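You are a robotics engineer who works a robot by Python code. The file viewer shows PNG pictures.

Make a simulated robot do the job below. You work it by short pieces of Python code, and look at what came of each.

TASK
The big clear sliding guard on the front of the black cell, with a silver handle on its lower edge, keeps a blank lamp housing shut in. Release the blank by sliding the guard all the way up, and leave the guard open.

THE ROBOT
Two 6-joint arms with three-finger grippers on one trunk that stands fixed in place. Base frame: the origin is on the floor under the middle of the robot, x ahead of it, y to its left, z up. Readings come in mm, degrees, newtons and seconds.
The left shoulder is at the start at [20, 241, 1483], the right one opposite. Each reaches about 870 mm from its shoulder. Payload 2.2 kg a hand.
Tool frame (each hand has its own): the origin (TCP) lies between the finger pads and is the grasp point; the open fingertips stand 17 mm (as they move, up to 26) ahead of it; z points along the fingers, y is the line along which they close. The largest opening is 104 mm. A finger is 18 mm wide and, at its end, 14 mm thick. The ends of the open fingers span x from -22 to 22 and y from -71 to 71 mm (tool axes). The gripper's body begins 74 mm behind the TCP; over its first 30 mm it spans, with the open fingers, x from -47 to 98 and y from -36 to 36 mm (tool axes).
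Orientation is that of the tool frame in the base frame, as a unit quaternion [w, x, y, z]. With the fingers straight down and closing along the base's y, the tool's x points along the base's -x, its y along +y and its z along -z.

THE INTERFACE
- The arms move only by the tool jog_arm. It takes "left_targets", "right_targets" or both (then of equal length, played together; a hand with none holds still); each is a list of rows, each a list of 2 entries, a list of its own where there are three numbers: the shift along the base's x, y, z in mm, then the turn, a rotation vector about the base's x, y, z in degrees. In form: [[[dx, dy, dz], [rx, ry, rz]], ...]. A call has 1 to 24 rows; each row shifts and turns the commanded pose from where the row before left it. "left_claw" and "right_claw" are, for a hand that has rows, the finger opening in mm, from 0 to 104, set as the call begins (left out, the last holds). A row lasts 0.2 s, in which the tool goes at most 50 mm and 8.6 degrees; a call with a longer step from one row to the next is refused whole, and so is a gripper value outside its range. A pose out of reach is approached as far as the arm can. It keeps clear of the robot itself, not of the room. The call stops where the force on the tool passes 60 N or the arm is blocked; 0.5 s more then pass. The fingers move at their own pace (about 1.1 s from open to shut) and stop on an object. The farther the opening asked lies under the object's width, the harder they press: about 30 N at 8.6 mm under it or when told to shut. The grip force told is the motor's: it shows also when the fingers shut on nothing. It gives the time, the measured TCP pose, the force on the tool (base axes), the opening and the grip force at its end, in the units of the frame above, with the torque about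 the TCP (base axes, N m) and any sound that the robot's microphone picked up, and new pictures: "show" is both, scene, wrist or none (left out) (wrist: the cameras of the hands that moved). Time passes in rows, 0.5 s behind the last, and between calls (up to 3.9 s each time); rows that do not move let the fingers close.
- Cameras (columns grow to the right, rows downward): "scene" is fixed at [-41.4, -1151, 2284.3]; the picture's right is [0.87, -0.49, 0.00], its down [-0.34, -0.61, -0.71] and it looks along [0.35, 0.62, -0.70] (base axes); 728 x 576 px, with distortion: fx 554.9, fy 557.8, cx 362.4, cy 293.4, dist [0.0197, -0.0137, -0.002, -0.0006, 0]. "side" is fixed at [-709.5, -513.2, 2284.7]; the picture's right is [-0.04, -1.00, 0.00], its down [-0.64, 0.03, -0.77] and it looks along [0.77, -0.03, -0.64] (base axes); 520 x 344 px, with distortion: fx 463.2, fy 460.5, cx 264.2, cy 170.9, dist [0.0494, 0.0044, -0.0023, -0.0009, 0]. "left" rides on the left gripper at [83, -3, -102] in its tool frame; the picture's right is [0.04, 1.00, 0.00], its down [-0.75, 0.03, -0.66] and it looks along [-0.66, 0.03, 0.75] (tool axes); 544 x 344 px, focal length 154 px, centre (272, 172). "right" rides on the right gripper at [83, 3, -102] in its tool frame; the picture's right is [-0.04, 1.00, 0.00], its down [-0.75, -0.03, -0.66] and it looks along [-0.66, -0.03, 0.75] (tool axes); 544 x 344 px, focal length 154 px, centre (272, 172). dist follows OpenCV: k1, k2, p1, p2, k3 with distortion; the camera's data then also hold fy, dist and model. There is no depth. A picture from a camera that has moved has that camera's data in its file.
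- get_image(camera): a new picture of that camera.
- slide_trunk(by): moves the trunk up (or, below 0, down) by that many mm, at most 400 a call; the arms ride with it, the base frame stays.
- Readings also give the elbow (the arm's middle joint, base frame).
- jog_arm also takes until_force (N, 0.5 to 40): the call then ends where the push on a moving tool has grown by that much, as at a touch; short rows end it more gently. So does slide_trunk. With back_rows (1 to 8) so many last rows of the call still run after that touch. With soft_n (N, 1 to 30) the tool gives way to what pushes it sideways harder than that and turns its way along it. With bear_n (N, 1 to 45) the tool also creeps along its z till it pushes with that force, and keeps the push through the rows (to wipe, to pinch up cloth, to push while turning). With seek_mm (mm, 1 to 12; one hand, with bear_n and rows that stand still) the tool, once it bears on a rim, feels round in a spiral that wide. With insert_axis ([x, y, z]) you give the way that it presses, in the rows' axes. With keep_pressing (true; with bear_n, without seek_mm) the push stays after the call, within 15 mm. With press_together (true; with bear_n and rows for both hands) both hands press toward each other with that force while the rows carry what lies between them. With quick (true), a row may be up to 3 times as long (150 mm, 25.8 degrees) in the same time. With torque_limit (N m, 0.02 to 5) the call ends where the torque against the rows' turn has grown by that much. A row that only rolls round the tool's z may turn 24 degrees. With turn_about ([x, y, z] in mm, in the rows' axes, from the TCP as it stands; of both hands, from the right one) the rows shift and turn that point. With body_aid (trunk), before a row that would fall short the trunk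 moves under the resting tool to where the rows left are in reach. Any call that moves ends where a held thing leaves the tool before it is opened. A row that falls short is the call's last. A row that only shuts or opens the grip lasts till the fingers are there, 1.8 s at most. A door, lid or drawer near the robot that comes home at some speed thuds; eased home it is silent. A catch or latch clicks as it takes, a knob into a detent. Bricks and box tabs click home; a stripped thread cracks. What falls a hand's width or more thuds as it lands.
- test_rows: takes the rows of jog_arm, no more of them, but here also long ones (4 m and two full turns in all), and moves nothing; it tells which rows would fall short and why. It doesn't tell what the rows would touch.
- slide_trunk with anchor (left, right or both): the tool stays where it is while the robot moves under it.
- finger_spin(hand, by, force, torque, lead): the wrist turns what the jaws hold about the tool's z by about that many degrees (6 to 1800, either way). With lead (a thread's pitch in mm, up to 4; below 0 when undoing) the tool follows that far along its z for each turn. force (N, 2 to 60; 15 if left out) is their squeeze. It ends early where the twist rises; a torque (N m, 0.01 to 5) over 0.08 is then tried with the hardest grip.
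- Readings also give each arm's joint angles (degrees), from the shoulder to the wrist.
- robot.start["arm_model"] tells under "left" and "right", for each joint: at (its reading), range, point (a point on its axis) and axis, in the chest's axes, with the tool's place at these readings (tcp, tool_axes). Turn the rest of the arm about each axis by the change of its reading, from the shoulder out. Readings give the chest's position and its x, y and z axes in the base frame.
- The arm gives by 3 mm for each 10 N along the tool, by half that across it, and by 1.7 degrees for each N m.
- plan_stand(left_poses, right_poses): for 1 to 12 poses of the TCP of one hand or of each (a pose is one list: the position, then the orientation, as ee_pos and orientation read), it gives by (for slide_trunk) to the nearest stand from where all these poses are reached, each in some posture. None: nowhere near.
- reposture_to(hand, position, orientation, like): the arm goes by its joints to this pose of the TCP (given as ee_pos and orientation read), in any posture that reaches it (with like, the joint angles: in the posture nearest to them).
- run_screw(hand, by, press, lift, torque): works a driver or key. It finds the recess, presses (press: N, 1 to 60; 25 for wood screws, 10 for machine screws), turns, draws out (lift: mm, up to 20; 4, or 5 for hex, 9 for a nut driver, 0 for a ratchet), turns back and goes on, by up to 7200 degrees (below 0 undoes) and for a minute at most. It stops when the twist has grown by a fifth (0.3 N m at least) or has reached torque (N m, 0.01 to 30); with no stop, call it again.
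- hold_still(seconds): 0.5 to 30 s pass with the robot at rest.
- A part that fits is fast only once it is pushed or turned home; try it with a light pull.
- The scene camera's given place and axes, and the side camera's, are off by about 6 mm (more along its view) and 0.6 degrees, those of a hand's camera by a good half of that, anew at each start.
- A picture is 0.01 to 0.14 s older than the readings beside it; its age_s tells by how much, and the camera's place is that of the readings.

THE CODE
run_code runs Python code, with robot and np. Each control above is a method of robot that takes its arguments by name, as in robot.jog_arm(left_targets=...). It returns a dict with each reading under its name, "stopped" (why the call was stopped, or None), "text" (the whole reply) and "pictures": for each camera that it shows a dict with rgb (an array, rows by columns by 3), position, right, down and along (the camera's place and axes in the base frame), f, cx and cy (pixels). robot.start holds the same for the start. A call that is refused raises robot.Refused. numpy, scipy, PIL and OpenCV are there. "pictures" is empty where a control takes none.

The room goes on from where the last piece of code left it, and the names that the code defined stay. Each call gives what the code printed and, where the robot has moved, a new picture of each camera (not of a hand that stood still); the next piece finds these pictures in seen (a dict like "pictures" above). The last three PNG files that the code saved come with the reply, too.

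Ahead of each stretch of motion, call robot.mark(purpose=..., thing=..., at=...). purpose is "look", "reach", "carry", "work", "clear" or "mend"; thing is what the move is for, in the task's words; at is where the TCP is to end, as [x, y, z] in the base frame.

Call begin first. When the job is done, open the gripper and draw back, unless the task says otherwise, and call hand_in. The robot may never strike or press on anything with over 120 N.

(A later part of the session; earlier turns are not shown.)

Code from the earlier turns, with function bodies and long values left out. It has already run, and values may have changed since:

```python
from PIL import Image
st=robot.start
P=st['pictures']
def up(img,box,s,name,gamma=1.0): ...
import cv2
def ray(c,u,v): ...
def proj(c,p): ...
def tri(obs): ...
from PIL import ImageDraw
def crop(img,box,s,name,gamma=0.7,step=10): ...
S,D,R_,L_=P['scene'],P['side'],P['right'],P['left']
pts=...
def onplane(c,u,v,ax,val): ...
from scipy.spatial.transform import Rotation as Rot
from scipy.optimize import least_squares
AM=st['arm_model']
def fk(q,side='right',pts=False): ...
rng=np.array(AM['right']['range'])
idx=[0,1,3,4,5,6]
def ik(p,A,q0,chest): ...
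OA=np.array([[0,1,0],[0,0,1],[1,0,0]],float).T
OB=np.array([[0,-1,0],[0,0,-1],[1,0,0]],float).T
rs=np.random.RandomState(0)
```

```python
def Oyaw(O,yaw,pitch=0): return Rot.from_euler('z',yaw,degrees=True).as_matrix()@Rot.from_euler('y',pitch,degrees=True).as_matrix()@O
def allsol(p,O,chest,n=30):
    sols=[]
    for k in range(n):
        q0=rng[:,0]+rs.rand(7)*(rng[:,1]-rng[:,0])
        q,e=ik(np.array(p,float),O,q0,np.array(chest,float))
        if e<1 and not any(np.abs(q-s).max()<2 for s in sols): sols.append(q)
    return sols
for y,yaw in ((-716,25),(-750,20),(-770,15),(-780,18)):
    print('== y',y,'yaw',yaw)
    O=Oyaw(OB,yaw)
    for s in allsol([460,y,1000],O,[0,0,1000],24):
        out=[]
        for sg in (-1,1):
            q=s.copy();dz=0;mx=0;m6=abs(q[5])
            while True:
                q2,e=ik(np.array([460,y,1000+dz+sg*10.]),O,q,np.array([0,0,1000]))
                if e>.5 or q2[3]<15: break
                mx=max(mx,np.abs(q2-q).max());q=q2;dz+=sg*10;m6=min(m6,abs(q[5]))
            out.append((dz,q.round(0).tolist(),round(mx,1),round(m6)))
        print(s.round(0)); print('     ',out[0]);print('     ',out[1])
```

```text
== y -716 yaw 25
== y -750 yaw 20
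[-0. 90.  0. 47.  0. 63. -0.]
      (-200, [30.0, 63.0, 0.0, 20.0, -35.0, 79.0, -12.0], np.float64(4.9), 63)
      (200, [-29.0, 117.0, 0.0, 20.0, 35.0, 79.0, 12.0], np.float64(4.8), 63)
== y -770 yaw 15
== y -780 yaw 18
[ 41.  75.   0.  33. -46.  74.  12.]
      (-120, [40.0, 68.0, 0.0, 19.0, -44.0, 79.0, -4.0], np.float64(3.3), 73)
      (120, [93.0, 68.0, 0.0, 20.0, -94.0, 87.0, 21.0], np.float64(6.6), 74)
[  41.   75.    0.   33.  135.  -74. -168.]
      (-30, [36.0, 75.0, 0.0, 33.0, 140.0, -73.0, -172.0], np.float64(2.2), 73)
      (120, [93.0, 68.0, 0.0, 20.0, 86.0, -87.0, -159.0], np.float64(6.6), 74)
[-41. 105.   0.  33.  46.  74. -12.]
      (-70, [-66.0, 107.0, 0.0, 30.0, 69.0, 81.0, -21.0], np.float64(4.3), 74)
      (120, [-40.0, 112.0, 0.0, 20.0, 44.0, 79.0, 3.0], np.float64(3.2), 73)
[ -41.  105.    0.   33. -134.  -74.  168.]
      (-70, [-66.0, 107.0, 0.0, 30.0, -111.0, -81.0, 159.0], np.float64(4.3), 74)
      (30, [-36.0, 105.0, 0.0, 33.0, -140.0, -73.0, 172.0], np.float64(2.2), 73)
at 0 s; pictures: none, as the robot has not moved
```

```python
sh=np.array(AM['right']['point'][1])
for j4 in (2,10,20,30,40,50,60,70,80,90,100,110,120,130,144):
    T,A,Pp=fk([0,90,0,j4,0,0,0],pts=True); w=Pp[5]-sh
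    print(j4,w.round(0),np.linalg.norm(w).round(0),(Pp[3]-sh).round(0))
def quat(O):
    x,y,z,w=Rot.from_matrix(O).as_quat(); return [float(w),float(x),float(y),float(z)]
for y,yaw,pitch in ((-716,0,0),(-716,30,0),(-760,22,0),(-716,0,40),(-716,0,-30),(-650,0,0)):
    O=Oyaw(OB,yaw,pitch)
    for zs in ([785],[785,985],[785,1000,1200],[1500],[1600]):
        try:
            r=robot.plan_stand(right_poses=[[460,y,z]+quat(O) for z in zs]); print(y,yaw,pitch,zs,r.get('by'),r['text'][:150].replace('\n',' '))
        except Exception as e: print('err',e)
```

```text
2 [  11. -661.    0.] 661.0 [  30. -343.   -0.]
10 [  55. -660.    0.] 663.0 [  30. -343.   -0.]
20 [ 110. -651.    0.] 661.0 [  30. -343.   -0.]
30 [ 162. -633.    0.] 653.0 [  30. -343.   -0.]
40 [ 211. -605.    0.] 641.0 [  30. -343.   -0.]
50 [ 254. -570.    0.] 624.0 [  30. -343.   -0.]
60 [ 290. -528.    0.] 602.0 [  30. -343.   -0.]
70 [ 318. -480.    0.] 576.0 [  30. -343.   -0.]
80 [ 337. -428.    0.] 545.0 [  30. -343.   -0.]
90 [ 347. -374.    0.] 510.0 [  30. -343.   -0.]
100 [ 348. -318.    0.] 471.0 [  30. -343.   -0.]
110 [ 339. -263.    0.] 429.0 [  30. -343.   -0.]
120 [ 320. -211.    0.] 383.0 [  30. -343.   -0.]
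130 [ 293. -163.    0.] 335.0 [  30. -343.   -0.]
144 [ 241. -105.    0.] 263.0 [  30. -343.   -0.]
-716 0 0 [785] -400.0 by: -400.0
-716 0 0 [785, 985] None by: None
-716 0 0 [785, 1000, 1200] None by: None
-716 0 0 [1500] -300.0 by: -300.0
-716 0 0 [1600] -200.0 by: -200.0
-716 30 0 [785] None by: None
-716 30 0 [785, 985] None by: None
-716 30 0 [785, 1000, 1200] None by: None
-716 30 0 [1500] None by: None
-716 30 0 [1600] None by: None
-760 22 0 [785] None by: None
-760 22 0 [785, 985] None by: None
-760 22 0 [785, 1000, 1200] None by: None
-760 22 0 [1500] None by: None
-760 22 0 [1600] None by: None
-716 0 40 [785] -300.0 by: -300.0
-716 0 40 [785, 985] None by: None
-716 0 40 [785, 1000, 1200] None by: None
-716 0 40 [1500] -100.0 by: -100.0
-716 0 40 [1600] 0.0 by: 0.0
-716 0 -30 [785] -500.0 by: -500.0
-716 0 -30 [785, 985] None by: None
-716 0 -30 [785, 1000, 1200] None by: None
-716 0 -30 [1500] -300.0 by: -300.0
-716 0 -30 [1600] -200.0 by: -200.0
-650 0 0 [785] -400.0 by: -400.0
-650 0 0 [785, 985] None by: None
-650 0 0 [785, 1000, 1200] None by: None
-650 0 0 [1500] -300.0 by: -300.0
-650 0 0 [1600] -200.0 by: -200.0
at 0 s; pictures: scene, side
```

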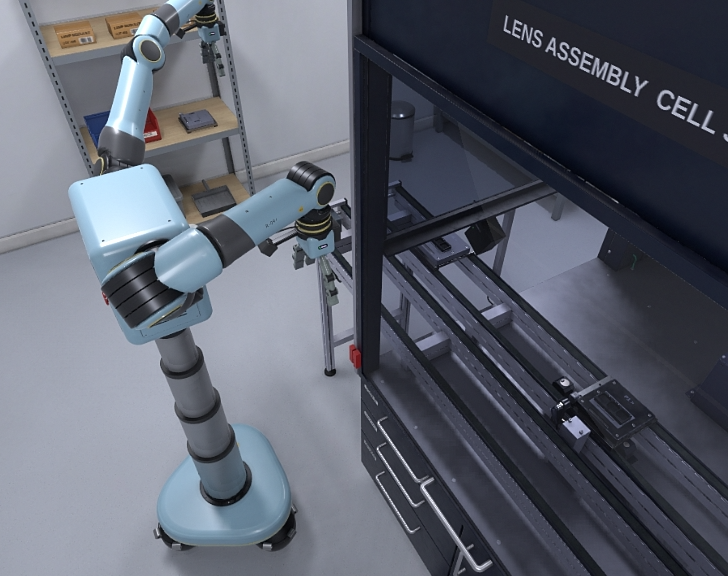

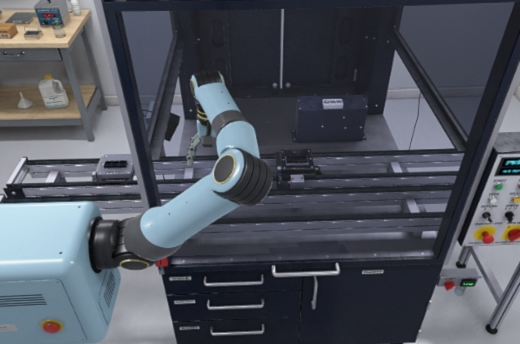

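```python
chest0=np.array(st['chest position'])
q_now=np.array(st['right_joint angles'])
hand_pts=np.array([[0,0,26],[22,71,26],[-22,71,26],[22,-71,26],[-22,-71,26],[98,36,-74],[98,-36,-74],[-47,36,-74],[-47,-36,-74],[110,0,-110],[0,0,-212]],float)
def sweep(q0,q1,chest,n=21,verbose=True):
    T0=fk(q0)[0];T1=fk(q1)[0];mx=-1e9;dev=0
    for s in np.linspace(0,1,n):
        q=q0+(q1-q0)*s;T,A,Pp=fk(q,pts=True)
        H=(A@hand_pts.T).T+T+chest
        u=(T1-T0)/np.linalg.norm(T1-T0);d=np.linalg.norm(np.cross(T-T0,u));dev=max(dev,d);mx=max(mx,H[:,0].max())
        if verbose: print(round(s,2),(T+chest).round(0),'maxx',H[:,0].max().round(0),'z',A[:,2].round(2),'dev',d.round(0),'elbow',(Pp[3]+chest).round(0))
    return mx,dev
for name,O in (('A',OA),('B',OB)):
  for x in (300,370):
    for s in allsol([x,-735,chest0[2]-330],O,chest0,20):
        print(name,x,s.round(0),np.round(sweep(q_now,s,chest0,verbose=False)))
```

```text
A 300 [ -49.   72.    0.   61. -126.  -63.  -59.] [496. 317.]
A 300 [-49.  72.   0.  61.  54.  63. 121.] [621. 281.]
A 370 [ -28.   65.    0.   56. -146.  -51.  -50.] [510. 360.]
A 370 [-28.  65.   0.  56.  33.  51. 130.] [615. 272.]
B 300 [-49.  72.   0.  61.  54.  63. -59.] [607. 281.]
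B 370 [ -28.   65.    0.   56. -147.  -51.  130.] [511. 360.]
B 370 [-28.  65.   0.  56.  33.  51. -50.] [598. 272.]
at 0 s; pictures: none, as the robot has not moved
```

```python
cl=np.array([0.7,1.1,810.])
for y in (-750,-770,-790):
  for yaw in (0,8,15):
    for pitch in (25,30,35,40,45):
        O=Oyaw(OB,yaw,pitch)
        q,e=ik(np.array([460,y,785.]),O,[-10,105,0,50,170,-55,-120],cl)
        q2,e2=ik(np.array([460,y,785.]),O,[-10,105,0,50,10,55,0],cl)
        if min(e,e2)<.5 : print(y,yaw,pitch,q.round(0),round(e,1),'|',q2.round(0),round(e2,1))
crop(P['right']['rgb'],(150,110,400,260),5,'a.png',0.9,20)
crop(P['scene']['rgb'],(250,190,360,320),8,'b.png',0.9,20)
```

```text
-750 0 45 [   2.  103.    0.   61.  124.  -58. -124.] 0.0 | [  1. 103.   0.  61. -56.  58.  56.] 0.0
-750 8 35 [  20.   90.    0.   59.  116.  -65. -134.] 0.3 | [ 20.  90.   0.  59. -64.  65.  46.] 0.3
-750 8 40 [  -1.  102.    0.   56.  137.  -59. -140.] 0.0 | [ -1. 102.   0.  56. -43.  59.  40.] 0.0
-750 8 45 [ -10.  108.    0.   53.  144.  -61. -141.] 0.0 | [-10. 108.   0.  53. -36.  61.  39.] 0.0
-750 15 30 [  -2.   99.    0.   51.  151.  -61. -156.] 0.0 | [ -2.  99.   0.  51. -29.  61.  24.] 0.0
-750 15 35 [ -10.  104.    0.   49.  156.  -62. -156.] 0.0 | [-10. 104.   0.  49. -24.  62.  24.] 0.0
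-750 15 40 [ -16.  109.    0.   47.  159.  -65. -156.] 0.0 | [-16. 109.   0.  47. -21.  65.  24.] 0.0
-750 15 45 [ -22.  112.    0.   44.  161.  -67. -155.] 0.0 | [-22. 112.   0.  44. -19.  67.  25.] 0.0
-770 0 40 [   2.  101.    0.   57.  128.  -56. -130.] 0.0 | [  2. 101.   0.  57. -52.  56.  50.] 0.0
-770 0 45 [  -9.  108.    0.   54.  138.  -57. -132.] 0.0 | [ -9. 108.   0.  54. -42.  57.  48.] 0.0
-770 8 30 [   7.   95.    0.   53.  136.  -58. -146.] 0.0 | [  7.  95.   0.  53. -43.  58.  34.] 0.0
-770 8 35 [  -6.  103.    0.   51.  148.  -58. -149.] 0.0 | [ -6. 103.   0.  51. -32.  58.  31.] 0.0
-770 8 40 [ -14.  108.    0.   47.  154.  -60. -149.] 0.0 | [-14. 108.   0.  47. -26.  60.  31.] 0.0
-770 8 45 [ -21.  112.    0.   44.  157.  -63. -149.] 0.0 | [-21. 112.   0.  44. -23.  63.  31.] 0.0
-770 15 25 [  45.   77.    0.   43.  105.  -78. -149.] 0.0 | [-17. 103.   0.  43.  -6.  62.  11.] 0.0
-770 15 30 [ -13.  103.    0.   45.  164.  -62. -163.] 4.8 | [-21. 106.   0.  41.  -6.  64.  13.] 0.0
-770 15 35 [ -17.  107.    0.   44.  164.  -63. -161.] 5.8 | [-26. 110.   0.  39.  -6.  67.  15.] 0.0
-770 15 40 [ -21.  110.    0.   42.  164.  -65. -159.] 6.8 | [-30. 113.   0.  35.  -6.  70.  17.] 0.0
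-770 15 45 [ -25.  113.    0.   40.  164.  -68. -158.] 7.7 | [-36. 116.   0.  31.  -5.  73.  18.] 0.0
-790 0 35 [  -1.  100.    0.   53.  137.  -53. -138.] 0.0 | [ -1. 100.   0.  53. -43.  53.  42.] 0.0
-790 0 40 [ -11.  107.    0.   49.  146.  -55. -140.] 0.0 | [-11. 107.   0.  49. -34.  55.  40.] 0.0
-790 0 45 [ -20.  111.    0.   45.  152.  -58. -141.] 0.0 | [-20. 111.   0.  45. -28.  58.  39.] 0.0
-790 8 25 [  38.   80.    0.   46.  108.  -70. -145.] 0.0 | [ -9. 100.   0.  46. -18.  56.  19.] 0.0
-790 8 30 [ -15.  104.    0.   44.  164.  -58. -159.] 0.7 | [-16. 104.   0.  43. -14.  58.  20.] 0.0
-790 8 35 [ -19.  107.    0.   42.  164.  -60. -157.] 2.3 | [-22. 108.   0.  40. -12.  61.  21.] 0.0
-790 8 40 [ -23.  110.    0.   40.  164.  -62. -155.] 3.9 | [-28. 112.   0.  36. -10.  64.  22.] 0.0
-790 8 45 [ -27.  113.    0.   38.  164.  -65. -153.] 5.8 | [-35. 115.   0.  30.  -7.  69.  23.] 0.0
-790 15 25 [  68.   71.    0.   29.   84.  -87. -157.] 0.0 | [-39. 109.   0.  29.  18.  71.   4.] 0.0
-790 15 30 [ -13.  103.    0.   44.  164.  -61. -163.] 15.6 | [-43. 112.   0.  25.  16.  74.   7.] 0.0
-790 15 35 [ -17.  106.    0.   42.  164.  -63. -162.] 16.5 | [-50. 114.   0.  19.  18.  78.   9.] 0.0
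at 0 s; pictures: a.png, b.png
```

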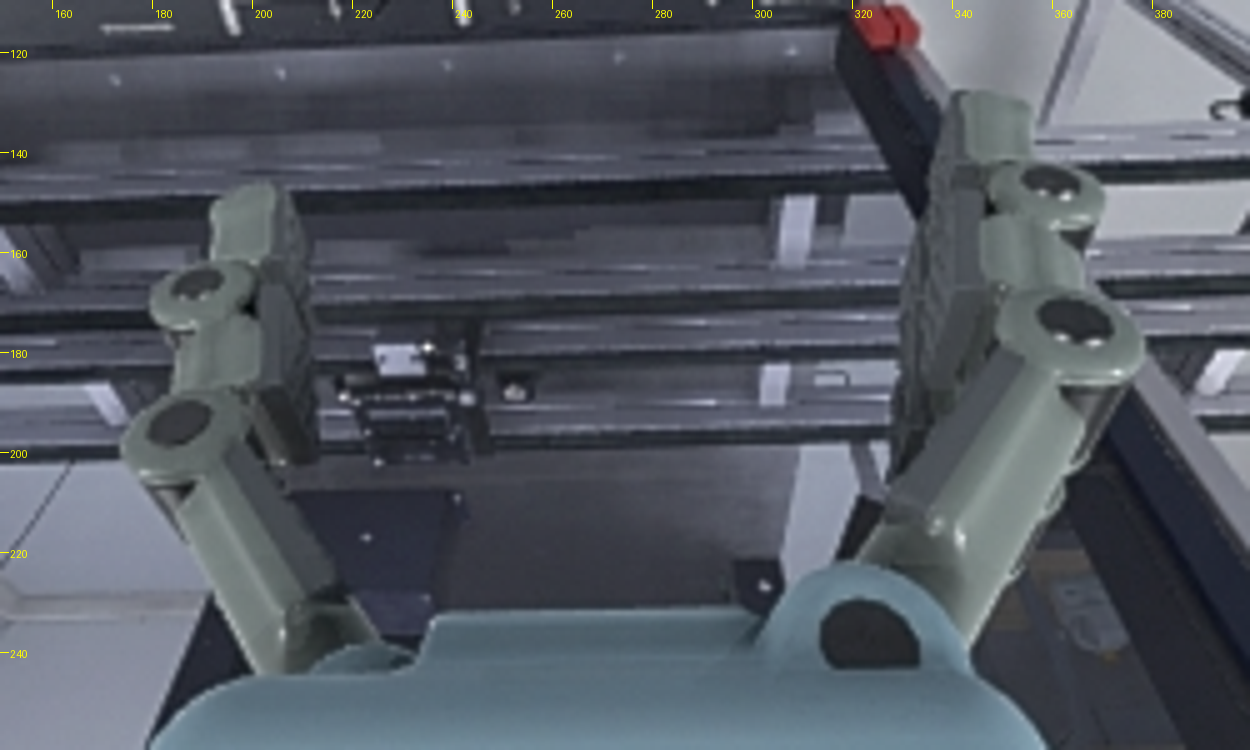

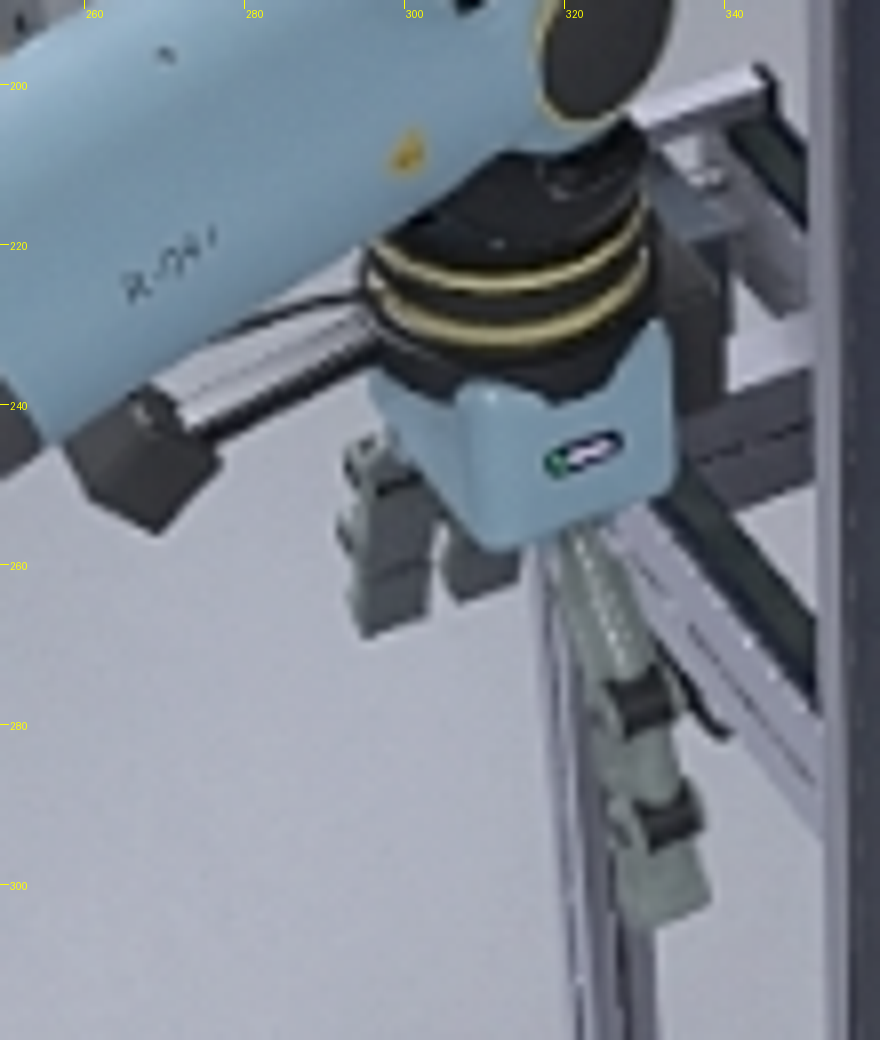

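```python
from scipy.spatial.transform import Slerp
def Rq(q): return Rot.from_quat([q[1],q[2],q[3],q[0]])
def rows_from(poses,p0,R0):
    rows=[];p=np.array(p0,float);R=R0
    for pp,RR in poses:
        rows.append([[float(a) for a in (np.array(pp)-p)],[float(a) for a in np.degrees((RR*R.inv()).as_rotvec())]]);p=np.array(pp,float);R=RR
    return rows
def track(poses,q,chest,verbose=True):
    for pp,RR in poses:
        q,e=ik(np.array(pp,float),RR.as_matrix(),q,chest)
        H=(RR.as_matrix()@hand_pts.T).T+pp
        if verbose: print(np.round(pp),q.round(0),round(e,1),'maxx',H[:,0].max().round(0))
    return q
p0=np.array(st['right_ee_pos']);R0=Rq(st['right_orientation'])
off=np.array([0,0,675.])
for y,yaw,pitch in ((-795,3,39),(-790,6,36)):
    Rg=Rot.from_matrix(Oyaw(OB,yaw,pitch));g=np.array([455,y,789.])+off
    pre=g+np.array([-45,-8,52])
    sl=Slerp([0,1],Rot.concatenate([R0,Rg]));n=14
    poses=[(p0+(pre-p0)*s,sl(s)) for s in np.linspace(0,1,n+1)[1:]]
    poses+=[((pre+g)/2,Rg),(g,Rg)]+[(g+[0,0,d],Rg) for d in (40,80,120)]
    track(poses,q_now,chest0)
    r=robot.test_rows(right_targets=rows_from(poses,p0,R0));print(r['text']);print(r.keys())
```

```text
[ 285. -438. 1534.] [ 22. 129.   0. 114. 130. -94.  12.] 0.0 maxx 331.0
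[ 295. -466. 1532.] [ 24. 123.   0. 113. 122. -96.   6.] 0.0 maxx 339.0
[ 304. -495. 1531.] [ 27. 117.   0. 111. 114. -99.  -1.] 0.0 maxx 351.0
[ 314. -523. 1530.] [  32.  109.    0.  110.  105. -104.   -9.] 0.0 maxx 367.0
[ 323. -551. 1528.] [  42.   94.    0.  107.   92. -115.  -18.] 0.0 maxx 383.0
[ 333. -579. 1527.] [  44.   91.    0.  103.   86. -115.  -29.] 8.2 maxx 398.0
[ 343. -607. 1526.] [  44.   90.    0.   98.   83. -112.  -41.] 15.6 maxx 411.0
[ 352. -635. 1524.] [  44.   90.    0.   92.   81. -108.  -53.] 21.0 maxx 424.0
[ 362. -663. 1523.] [  43.   90.    0.   86.   81. -103.  -66.] 24.0 maxx 435.0
[ 372. -691. 1521.] [ 42.  90.   0.  79.  83. -98. -78.] 23.9 maxx 445.0
[ 381. -719. 1520.] [ 42.  90.   0.  72.  85. -93. -91.] 20.2 maxx 454.0
[ 391. -747. 1519.] [  40.   90.    0.   65.   89.  -87. -104.] 12.7 maxx 462.0
[ 400. -775. 1517.] [  38.   90.    0.   59.   95.  -82. -117.] 1.3 maxx 468.0
[ 410. -803. 1516.] [  73.   74.    0.   43.   64.  -96. -136.] 0.0 maxx 476.0
[ 432. -799. 1490.] [  66.   73.    0.   44.   69.  -91. -136.] 0.0 maxx 498.0
[ 455. -795. 1464.] [  62.   72.    0.   44.   71.  -87. -136.] 0.0 maxx 521.0
[ 455. -795. 1504.] [  79.   67.    0.   38.   56.  -93. -138.] 0.0 maxx 521.0
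[ 455. -795. 1544.] [  98.   62.    0.   29.   39.  -96. -143.] 0.0 maxx 521.0
[ 455. -795. 1584.] [ 122.   58.    0.   11.   18.  -91. -148.] 3.3 maxx 521.0
right hand would fall short: row 6, 7, 8, 9, 10, 11, 12, 13, 14 (row 6: joint 5 at its end (1 is at the shoulder); short by 28.0 mm and 7.0 degrees; the last pose is in reach with the trunk moved by 50.0 mm; with body_aid the robot looks for a place from which the rows are in reach)
dict_keys(['stopped', 'text', 'right hand would fall short', 'pictures'])
[ 285. -438. 1534.] [ 22. 129.   0. 114. 130. -93.  12.] 0.0 maxx 331.0
[ 295. -466. 1532.] [ 24. 123.   0. 113. 122. -96.   6.] 0.0 maxx 339.0
[ 304. -493. 1531.] [ 28. 116.   0. 112. 113. -99.  -1.] 0.0 maxx 351.0
[ 314. -521. 1530.] [  34.  106.    0.  110.  104. -105.   -8.] 0.0 maxx 368.0
[ 323. -549. 1528.] [  43.   93.    0.  108.   92. -115.  -18.] 3.0 maxx 384.0
[ 333. -577. 1527.] [  45.   90.    0.  103.   86. -115.  -30.] 12.2 maxx 398.0
[ 343. -604. 1526.] [  45.   90.    0.   98.   83. -112.  -42.] 20.4 maxx 412.0
[ 352. -632. 1524.] [  44.   90.    0.   92.   82. -107.  -54.] 26.5 maxx 424.0
[ 362. -660. 1523.] [  43.   90.    0.   85.   82. -102.  -67.] 29.9 maxx 435.0
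[ 372. -687. 1521.] [ 43.  90.   0.  78.  84. -97. -80.] 30.0 maxx 444.0
[ 381. -715. 1520.] [ 42.  90.   0.  71.  88. -92. -94.] 26.1 maxx 453.0
[ 391. -743. 1519.] [  40.   90.    0.   64.   93.  -86. -108.] 18.0 maxx 460.0
[ 400. -770. 1517.] [  38.   90.    0.   57.   99.  -81. -121.] 5.5 maxx 465.0
[ 410. -798. 1516.] [  69.   75.    0.   43.   72.  -94. -138.] 0.0 maxx 475.0
[ 432. -794. 1490.] [  62.   75.    0.   44.   77.  -89. -138.] 0.0 maxx 497.0
[ 455. -790. 1464.] [  59.   73.    0.   44.   78.  -85. -138.] 0.0 maxx 520.0
[ 455. -790. 1504.] [  76.   69.    0.   39.   63.  -92. -140.] 0.0 maxx 520.0
[ 455. -790. 1544.] [  95.   64.    0.   30.   46.  -96. -144.] 0.0 maxx 520.0
[ 455. -790. 1584.] [ 121.   59.    0.   11.   22.  -92. -151.] 2.0 maxx 520.0
right hand would fall short: row 5, 6, 7, 8, 9, 10, 11, 12, 13, 14 (row 5: joint 5 at its end (1 is at the shoulder); short by 8.0 mm and 2.0 degrees; the last pose is in reach with the trunk moved by 50.0 mm; with body_aid the robot looks for a place from which the rows are in reach)
dict_keys(['stopped', 'text', 'right hand would fall short', 'pictures'])
at 0 s; pictures: scene, side
```

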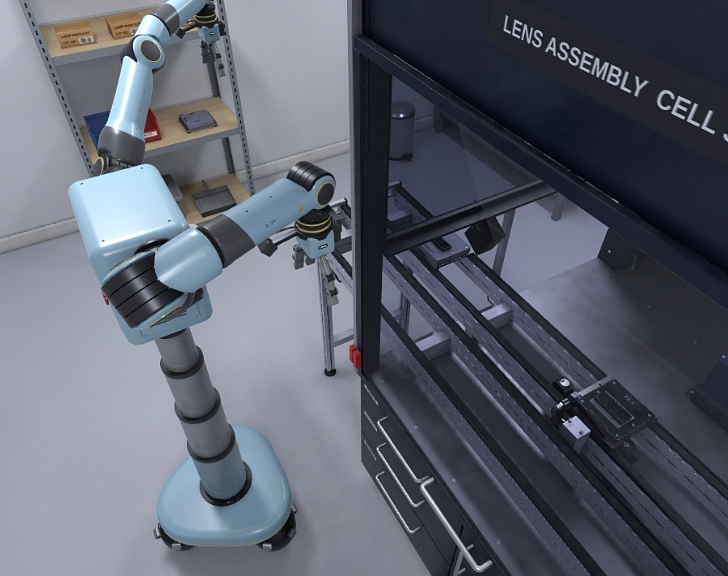

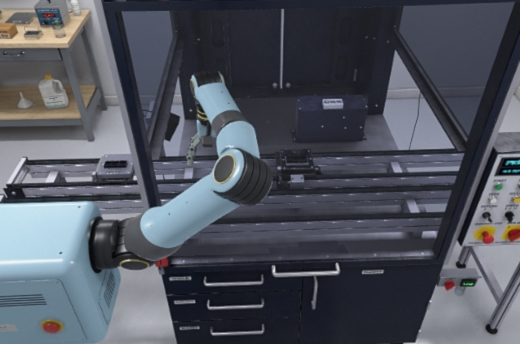

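```python
def handpts(w): 
    h=w/2+19
    return np.array([[22,h-5,26],[-22,h-5,26],[9,-h+5,26],[-9,-h+5,26],[22,h+10,-25],[-22,h+10,-25],[9,-h-10,-25],[-9,-h-10,-25],[98,36,-74],[98,-36,-74],[-47,36,-74],[-47,-36,-74],[110,0,-110],[0,0,-212]],float)
hand_pts=handpts(44)
def jpath(q0,q1,chest,n,p0,R0,p1,R1):
    # joint-space line, with the small model error blended out at both ends
    T0,A0=fk(q0);T1,A1=fk(q1)
    e0=p0-(T0+chest);e1=p1-(T1+chest)
    r0=(R0*Rot.from_matrix(A0).inv()).as_rotvec();r1=(R1*Rot.from_matrix(A1).inv()).as_rotvec()
    out=[]
    for s in (np.linspace(0,1,n+1)[1:] if np.isscalar(n) else n):
        T,A=fk(q0+(q1-q0)*s)
        out.append((T+chest+e0*(1-s)+e1*s,Rot.from_rotvec(r0*(1-s)+r1*s)*Rot.from_matrix(A)))
    return out
def steps(rows): return [(round(np.linalg.norm(a)),round(np.linalg.norm(b),1)) for a,b in rows]
for y,yaw,pitch in ((-795,3,39),(-790,6,36)):
    Rg=Rot.from_matrix(Oyaw(OB,yaw,pitch));g=np.array([455,y,789.])+off
    pre=g+np.array([-42,-8,55])
    qp,e=ik(pre,Rg.as_matrix(),[-5,108,0,50,140,-58,-135],chest0);print(qp.round(0),e)
    poses=jpath(q_now,qp,chest0,16,p0,R0,pre,Rg)
    poses+=[((pre+g)/2,Rg),(g,Rg)]+[(g+[0,0,d],Rg) for d in (40,80,100,120)]
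    track(poses,q_now,chest0)
    rows=rows_from(poses,p0,R0);print(steps(rows))
    r=robot.test_rows(right_targets=rows);print(r['text'])
```

```text
[  -3.  108.    0.   42.  144.  -68. -144.] 2.0602853562654687e-12
[ 297. -420. 1543.] [ 18. 132.   0. 111. 138. -90.   8.] 0.0 maxx 344.0
[ 318. -433. 1550.] [ 17. 130.   0. 106. 138. -89.  -2.] 0.0 maxx 364.0
[ 338. -447. 1556.] [ 16. 129.   0. 101. 138. -87. -12.] 0.0 maxx 382.0
[ 356. -464. 1562.] [ 14. 127.   0.  97. 139. -86. -22.] 0.0 maxx 397.0
[ 374. -483. 1567.] [ 13. 126.   0.  92. 139. -84. -33.] 0.0 maxx 410.0
[ 389. -504. 1570.] [ 11. 124.   0.  88. 140. -83. -43.] 0.0 maxx 428.0
[ 403. -528. 1572.] [ 10. 122.   0.  83. 140. -81. -53.] 0.0 maxx 445.0
[ 415. -553. 1573.] [  8. 121.   0.  78. 141. -80. -63.] 0.0 maxx 459.0
[ 425. -581. 1572.] [  7. 119.   0.  74. 141. -78. -73.] 0.0 maxx 470.0
[ 432. -610. 1569.] [  5. 118.   0.  69. 142. -77. -83.] 0.0 maxx 478.0
[ 437. -640. 1565.] [  4. 116.   0.  65. 142. -75. -93.] 0.0 maxx 482.0
[ 439. -672. 1559.] [   3.  114.    0.   60.  142.  -74. -103.] 0.0 maxx 484.0
[ 437. -704. 1551.] [   1.  113.    0.   56.  143.  -72. -113.] 0.0 maxx 482.0
[ 433. -737. 1542.] [  -0.  111.    0.   51.  143.  -71. -123.] 0.0 maxx 476.0
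[ 425. -770. 1531.] [  -2.  109.    0.   46.  143.  -69. -133.] 0.0 maxx 468.0
[ 413. -803. 1519.] [  -3.  108.    0.   42.  144.  -68. -144.] 0.0 maxx 456.0
[ 434. -799. 1492.] [  -8.  107.    0.   43.  148.  -63. -145.] 0.0 maxx 477.0
[ 455. -795. 1464.] [ -16.  108.    0.   44.  155.  -59. -148.] 0.0 maxx 498.0
[ 455. -795. 1504.] [ -20.  113.    0.   38.  161.  -63. -148.] 0.0 maxx 498.0
[ 455. -795. 1544.] [ -22.  116.    0.   33.  164.  -67. -148.] 3.3 maxx 498.0
[ 455. -795. 1564.] [ -21.  118.    0.   32.  164.  -68. -146.] 6.6 maxx 498.0
[ 455. -795. 1584.] [ -21.  119.    0.   30.  164.  -69. -145.] 10.3 maxx 498.0
[(25, np.float64(8.7)), (25, np.float64(8.5)), (25, np.float64(8.3)), (26, np.float64(8.1)), (26, np.float64(7.8)), (27, np.float64(7.6)), (27, np.float64(7.5)), (28, np.float64(7.3)), (29, np.float64(7.1)), (30, np.float64(7.0)), (31, np.float64(6.9)), (32, np.float64(6.9)), (33, np.float64(6.9)), (35, np.float64(6.9)), (36, np.float64(7.0)), (37, np.float64(7.1)), (35, np.float64(0.0)), (35, np.float64(0.0)), (40, np.float64(0.0)), (40, np.float64(0.0)), (20, np.float64(0.0)), (20, np.float64(0.0))]
right hand would fall short: row 21, 22 (row 21: joint 4 at its end (1 is at the shoulder); short by 20.0 mm and 0.0 degrees; the last pose is in reach with the trunk moved by 50.0 mm; with body_aid the robot looks for a place from which the rows are in reach)
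[  -1.  106.    0.   42.  145.  -69. -147.] 1.0206122793668774e-12
[ 297. -420. 1543.] [ 19. 132.   0. 111. 138. -90.   8.] 0.0 maxx 344.0
[ 317. -432. 1551.] [ 17. 130.   0. 106. 138. -89.  -3.] 0.0 maxx 363.0
[ 337. -446. 1557.] [ 16. 129.   0. 102. 139. -87. -13.] 0.0 maxx 381.0
[ 355. -462. 1564.] [ 15. 127.   0.  97. 139. -86. -23.] 0.0 maxx 395.0
[ 372. -481. 1569.] [ 13. 125.   0.  92. 140. -84. -34.] 0.0 maxx 408.0
[ 388. -502. 1573.] [ 12. 123.   0.  88. 140. -83. -44.] 0.0 maxx 427.0
[ 401. -525. 1575.] [ 11. 122.   0.  83. 141. -82. -54.] 0.0 maxx 443.0
[ 413. -551. 1576.] [  9. 120.   0.  79. 141. -80. -65.] 0.0 maxx 457.0
[ 423. -578. 1575.] [  8. 118.   0.  74. 142. -79. -75.] 0.0 maxx 468.0
[ 430. -606. 1573.] [  7. 116.   0.  69. 142. -77. -85.] 0.0 maxx 475.0
[ 435. -637. 1569.] [  6. 115.   0.  65. 143. -76. -95.] 0.0 maxx 480.0
[ 437. -668. 1562.] [   4.  113.    0.   60.  143.  -74. -106.] 0.0 maxx 481.0
[ 436. -700. 1554.] [   3.  111.    0.   56.  144.  -73. -116.] 0.0 maxx 480.0
[ 432. -733. 1544.] [   2.  109.    0.   51.  144.  -71. -126.] 0.0 maxx 475.0
[ 424. -765. 1532.] [   1.  108.    0.   47.  145.  -70. -137.] 0.0 maxx 467.0
[ 413. -798. 1519.] [  -1.  106.    0.   42.  145.  -69. -147.] 0.0 maxx 456.0
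[ 434. -794. 1492.] [  -6.  106.    0.   44.  150.  -64. -149.] 0.0 maxx 477.0
[ 455. -790. 1464.] [ -15.  107.    0.   44.  158.  -59. -152.] 0.0 maxx 498.0
[ 455. -790. 1504.] [ -18.  111.    0.   39.  164.  -64. -153.] 0.0 maxx 498.0
[ 455. -790. 1544.] [ -18.  115.    0.   36.  164.  -66. -150.] 4.7 maxx 498.0
[ 455. -790. 1564.] [ -18.  116.    0.   35.  164.  -67. -149.] 7.9 maxx 498.0
[ 455. -790. 1584.] [ -17.  118.    0.   34.  164.  -68. -148.] 11.4 maxx 498.0
[(25, np.float64(9.1)), (25, np.float64(8.8)), (25, np.float64(8.6)), (25, np.float64(8.4)), (26, np.float64(8.2)), (26, np.float64(8.0)), (27, np.float64(7.8)), (28, np.float64(7.6)), (29, np.float64(7.4)), (30, np.float64(7.3)), (31, np.float64(7.2)), (32, np.float64(7.1)), (33, np.float64(7.1)), (34, np.float64(7.1)), (36, np.float64(7.1)), (37, np.float64(7.2)), (35, np.float64(0.0)), (35, np.float64(0.0)), (40, np.float64(0.0)), (40, np.float64(0.0)), (20, np.float64(0.0)), (20, np.float64(0.0))]
right hand would fall short: row 20, 21, 22 (row 20: joint 4 at its end (1 is at the shoulder); short by 11.0 mm and 0.0 degrees; the last pose is in reach with the trunk moved by 50.0 mm; with body_aid the robot looks for a place from which the rows are in reach)
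at 0 s; pictures: scene, side
```

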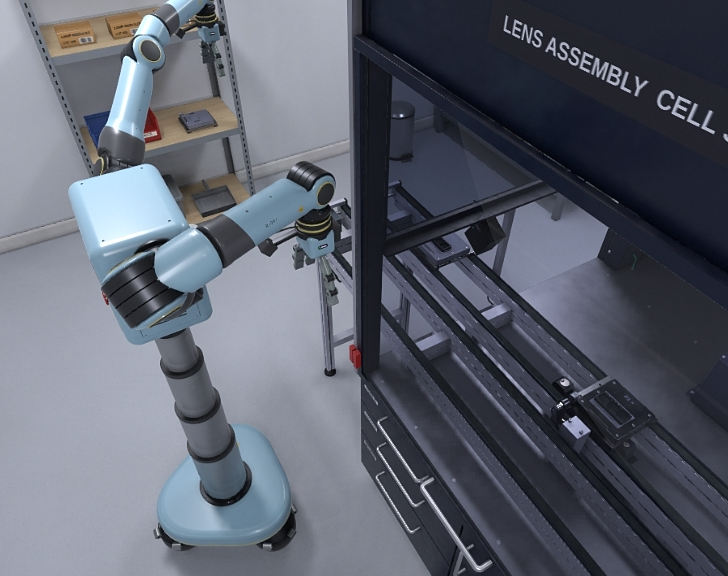

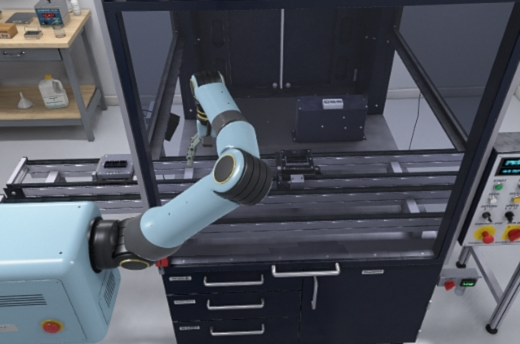

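```python
robot.mark(purpose="reach",thing="silver handle of the sliding guard",at=[456,-788,788])
def brief(r):
    for k in ('stopped','time_s','right_ee_pos','right_orientation','right_ft_force','right_ft_torque','right_width','right_grip_force','right_joint angles','chest position','trunk travel left (down, up)'):
        if k in r: print(k,r[k])
r=robot.slide_trunk(by=-400); print(r['text'])
if r['stopped'] is None:
    r=robot.slide_trunk(by=float(max(-275,r['trunk travel left (down, up)'][0]))); print(r['text'])
last=r
```

```text
time_s: 5.4
left_ee_pos: [434.0, 666.0, 1135.0]
left_orientation: [-0.001, 0.0, 1.0, 0.001]
left_ft_force: [0.4, 0.0, 0.6]
left_ft_torque: [0.03, 0.01, -0.01]
left_width: 104.1
left_grip_force: 0.0
left_joint angles: [-14.9, 132.7, 0.0, 47.5, -43.1, 97.8, 149.9]
left_elbow: [174.5, 494.5, 1283.1]
right_ee_pos: [275.3, -409.9, 1135.6]
right_orientation: [0.0, 0.0, 1.0, -0.001]
right_ft_force: [-0.1, -0.3, -0.1]
right_ft_torque: [0.02, 0.01, 0.02]
right_width: 103.8
right_grip_force: 0.1
right_joint angles: [37.0, 127.2, 0.0, 119.7, 135.1, -99.2, 23.6]
right_elbow: [-19.0, -514.9, 1276.7]
trunk travel left (down, up): [-275.0, 467.0]
chest position: [37.7, 1.9, 1082.5]
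chest axes: [[0.9903, 0.0, -0.1391], [0.0, 1.0, -0.0001], [0.1391, 0.0001, 0.9903]]
time_s: 9.3
left_ee_pos: [433.6, 666.7, 859.8]
left_orientation: [-0.001, 0.0, 1.0, 0.0]
left_ft_force: [0.6, 0.4, 0.0]
left_ft_torque: [-0.01, 0.01, -0.01]
left_width: 104.1
left_grip_force: 0.1
left_joint angles: [31.7, 120.8, 0.0, 66.8, -62.5, 105.0, 159.6]
left_elbow: [159.1, 536.1, 977.0]
right_ee_pos: [306.8, -410.9, 838.3]
right_orientation: [-0.057, 0.001, 0.998, -0.002]
right_ft_force: [0.7, 0.0, 0.3]
right_ft_torque: [-0.02, 0.03, 0.01]
right_width: 103.8
right_grip_force: 0.0
right_joint angles: [67.2, 113.5, 0.0, 125.5, 134.9, -115.0, 35.9]
right_elbow: [78.1, -555.1, 928.0]
trunk travel left (down, up): [0.0, 742.0]
chest position: [122.8, 0.1, 809.5]
chest axes: [[0.8819, 0.0, -0.4714], [0.0, 1.0, 0.0], [0.4714, 0.0, 0.8819]]
the right hand was carried 33.0 mm aside
at 9 s; pictures: scene, right, left, side
```

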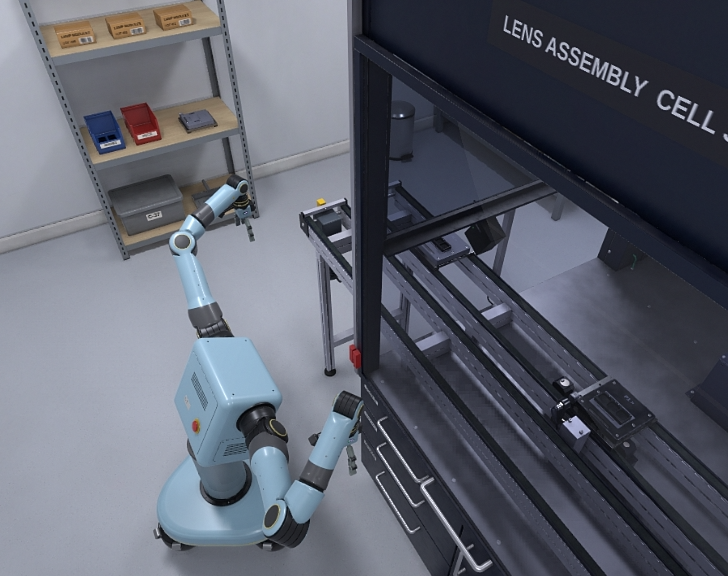

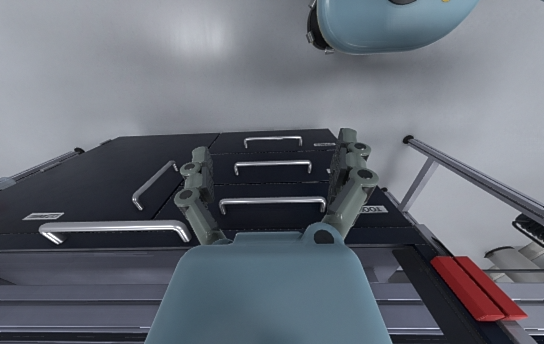

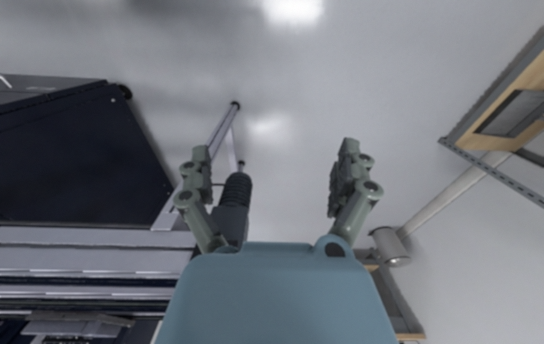

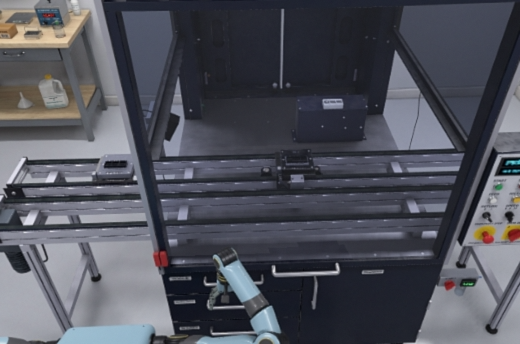

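```python
P1={k:dict(v) for k,v in seen.items()}
R1=P1['right'];print({a:b for a,b in R1.items() if a!='rgb'})
crop(R1['rgb'],(20,195,210,275),8,'a.png',0.6)
crop(R1['rgb'],(380,220,544,344),7,'b.png',0.6)
crop(P1['side']['rgb'],(120,130,460,344),4,'c.png',0.6,20)
```

```text
{'position': array([ 235.8, -407. ,  950. ]), 'right': array([ 0.039 ,  0.9993, -0.0074]), 'down': array([ 0.8258, -0.0281,  0.5632]), 'along': array([ 0.5626, -0.0281, -0.8263]), 'f': 153.6, 'cx': 272.0, 'cy': 172.0, 'age_s': 0.029}
at 9 s; pictures: a.png, b.png, c.png
```

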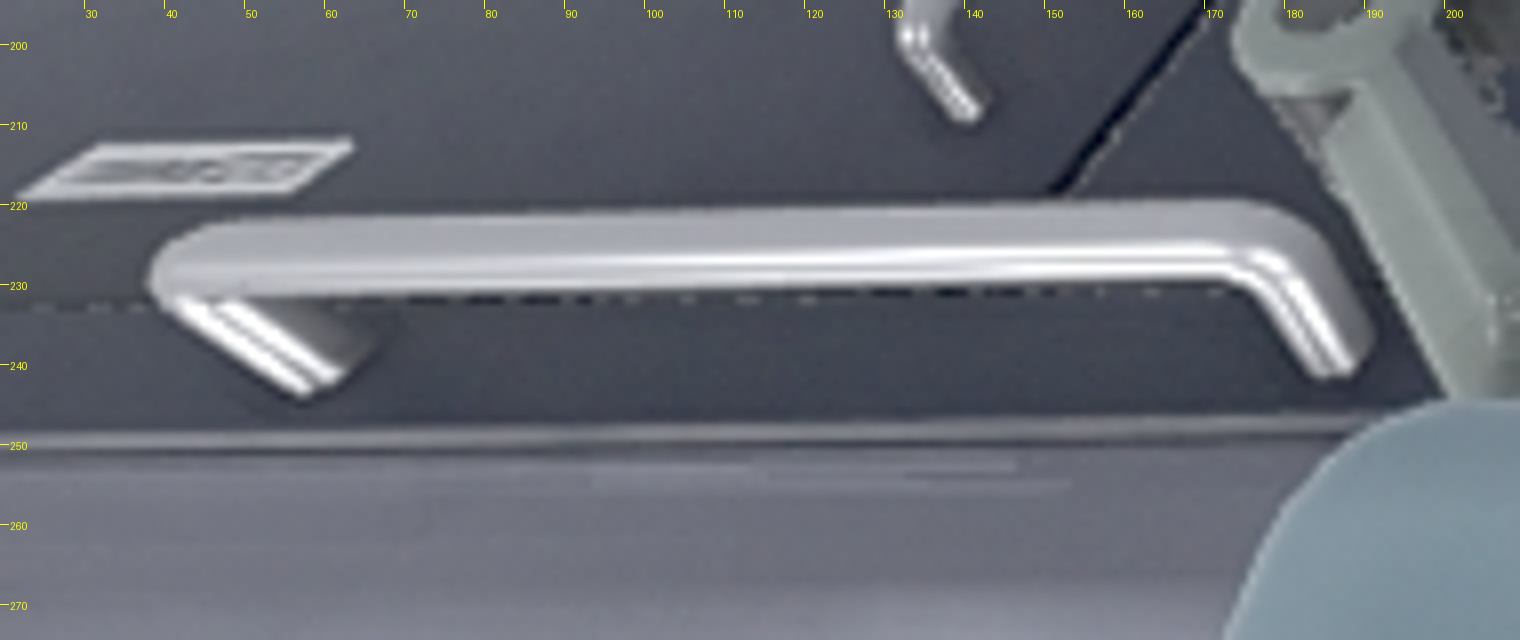

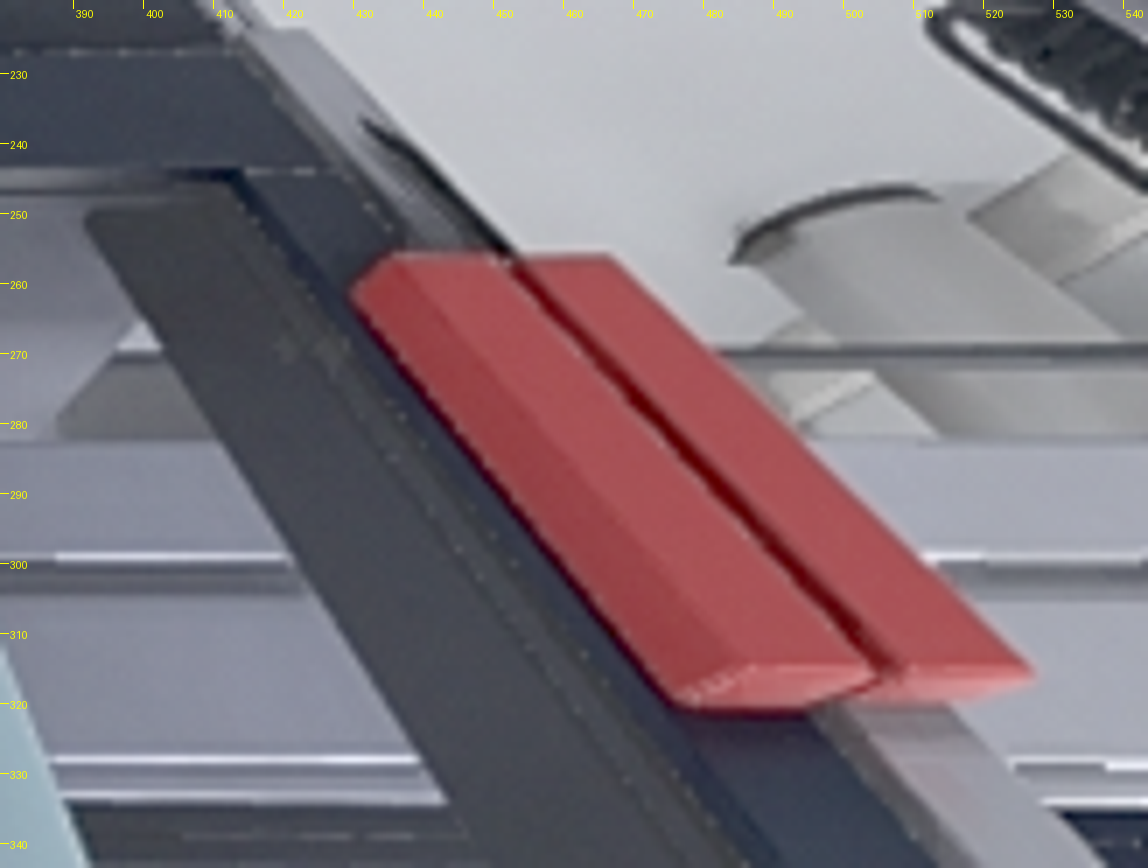

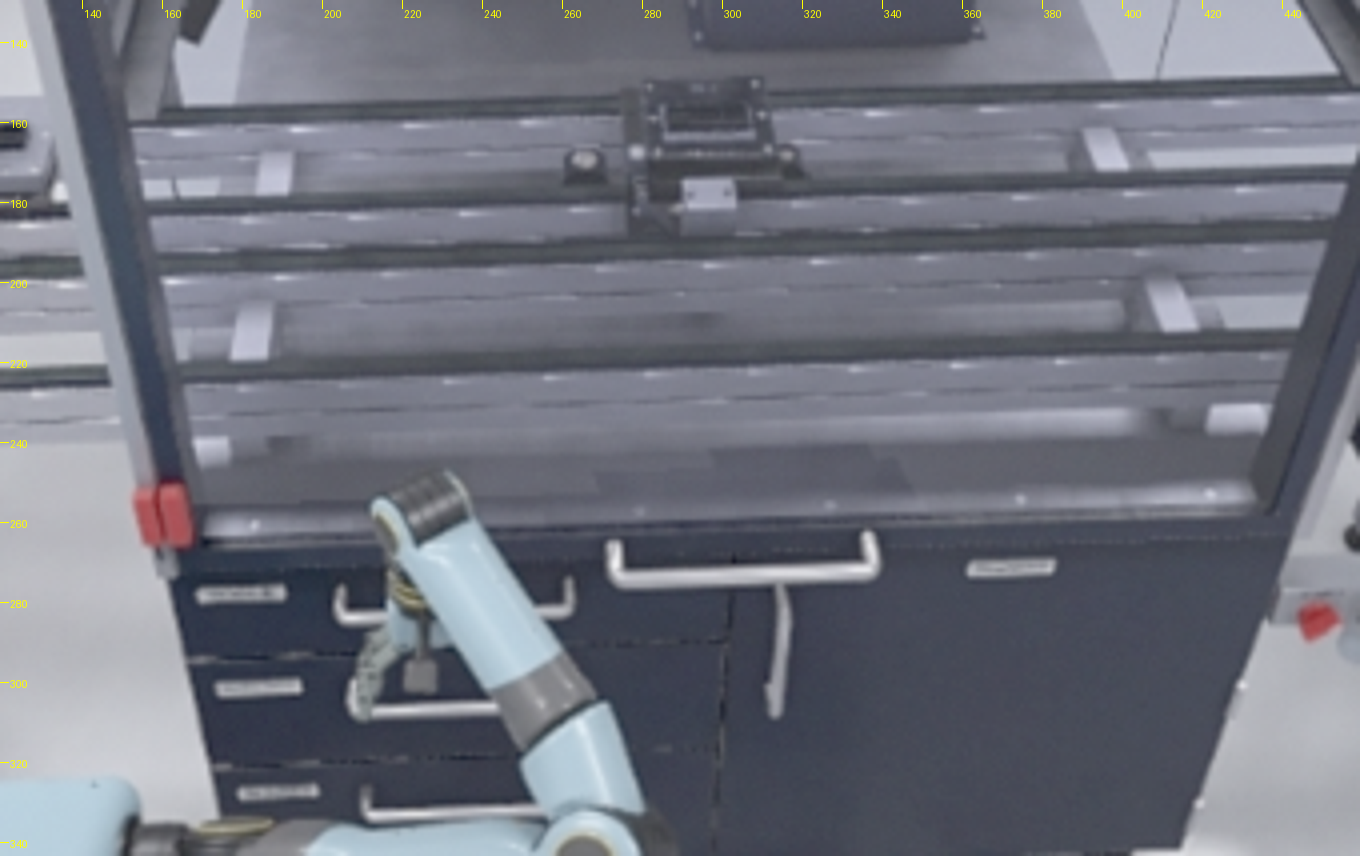

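```python
new={'cornerL':(178.2,224.1),'cornerR':(43.5,226.5),'footL':(186.5,237.8),'footR':(61,239.3)}
for k,uv in new.items():
    o=pts[k]
    print(k,tri([o[2],(R1,)+uv]),tri(o+[(R1,)+uv]*6))
for uv in ((110,231.8),(110,247.6),(110,249.5)): print(onplane(R1,*uv,0,506))
print('dia',np.linalg.norm(onplane(R1,110,220.5,0,461)-onplane(R1,110,230.3,0,461))*np.cos(np.arctan2(168,225)))
def chest_of(z):
    th=np.radians(max(0,(1082.5-z)*(28.12-8.0)/(1082.5-809.5)+8.0))
    return np.array([0.7+259*np.sin(th),0.5,z]),Rot.from_euler('y',th).as_matrix()
def fkw(q,C,Rc,pts=False):
    T,A,Pp=fk(q,pts=True)
    return (C+Rc@T,Rc@A,[C+Rc@p for p in Pp]) if pts else (C+Rc@T,Rc@A)
def ikw(p,O,q0,C,Rc): return ik(Rc.T@(np.array(p,float)-C),Rc.T@O,q0,np.zeros(3))
print(fkw(np.array(last['right_joint angles']),*chest_of(809.5)), last['right_ee_pos'])
```

```text
cornerL (array([ 458.4, -583.5,  778.4]), [0.3, 0.3]) (array([ 462.3, -586.2,  776.2]), [14.5, 13.9, 3.7, 0.6, 0.6, 0.6, 0.6, 0.6, 0.6])
cornerR (array([ 463.2, -843.5,  773.9]), [0.8, 0.8]) (array([ 466.7, -848.5,  772.2]), [13.6, 14.6, 4.6, 0.4, 0.4, 0.4, 0.4, 0.4, 0.4])
footL (array([ 503.4, -584.8,  776.4]), [0.5, 0.5]) (array([ 506.2, -586.7,  775.9]), [15.4, 12.8, 2.9, 1.2, 1.2, 1.2, 1.2, 1.2, 1.2])
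footR (array([ 506.2, -845.6,  773.3]), [0.1, 0.1]) (array([ 508.9, -848.6,  772.9]), [15.5, 12.6, 3.2, 1.3, 1.3, 1.3, 1.3, 1.3, 1.3])
[ 506. -757.  758.]
[ 506. -726.  792.]
[ 506. -723.  796.]
dia 22.6919389965445
(array([ 307.04845593, -410.33187558,  839.62774875]), array([[-9.93383965e-01,  2.64300957e-04, -1.14849813e-01],
       [ 6.70026193e-04,  9.99993770e-01, -3.48888205e-03],
       [ 1.14848155e-01, -3.54267499e-03, -9.93377953e-01]])) [306.8, -410.9, 838.3]
at 9 s; pictures: none, as the robot has not moved
```

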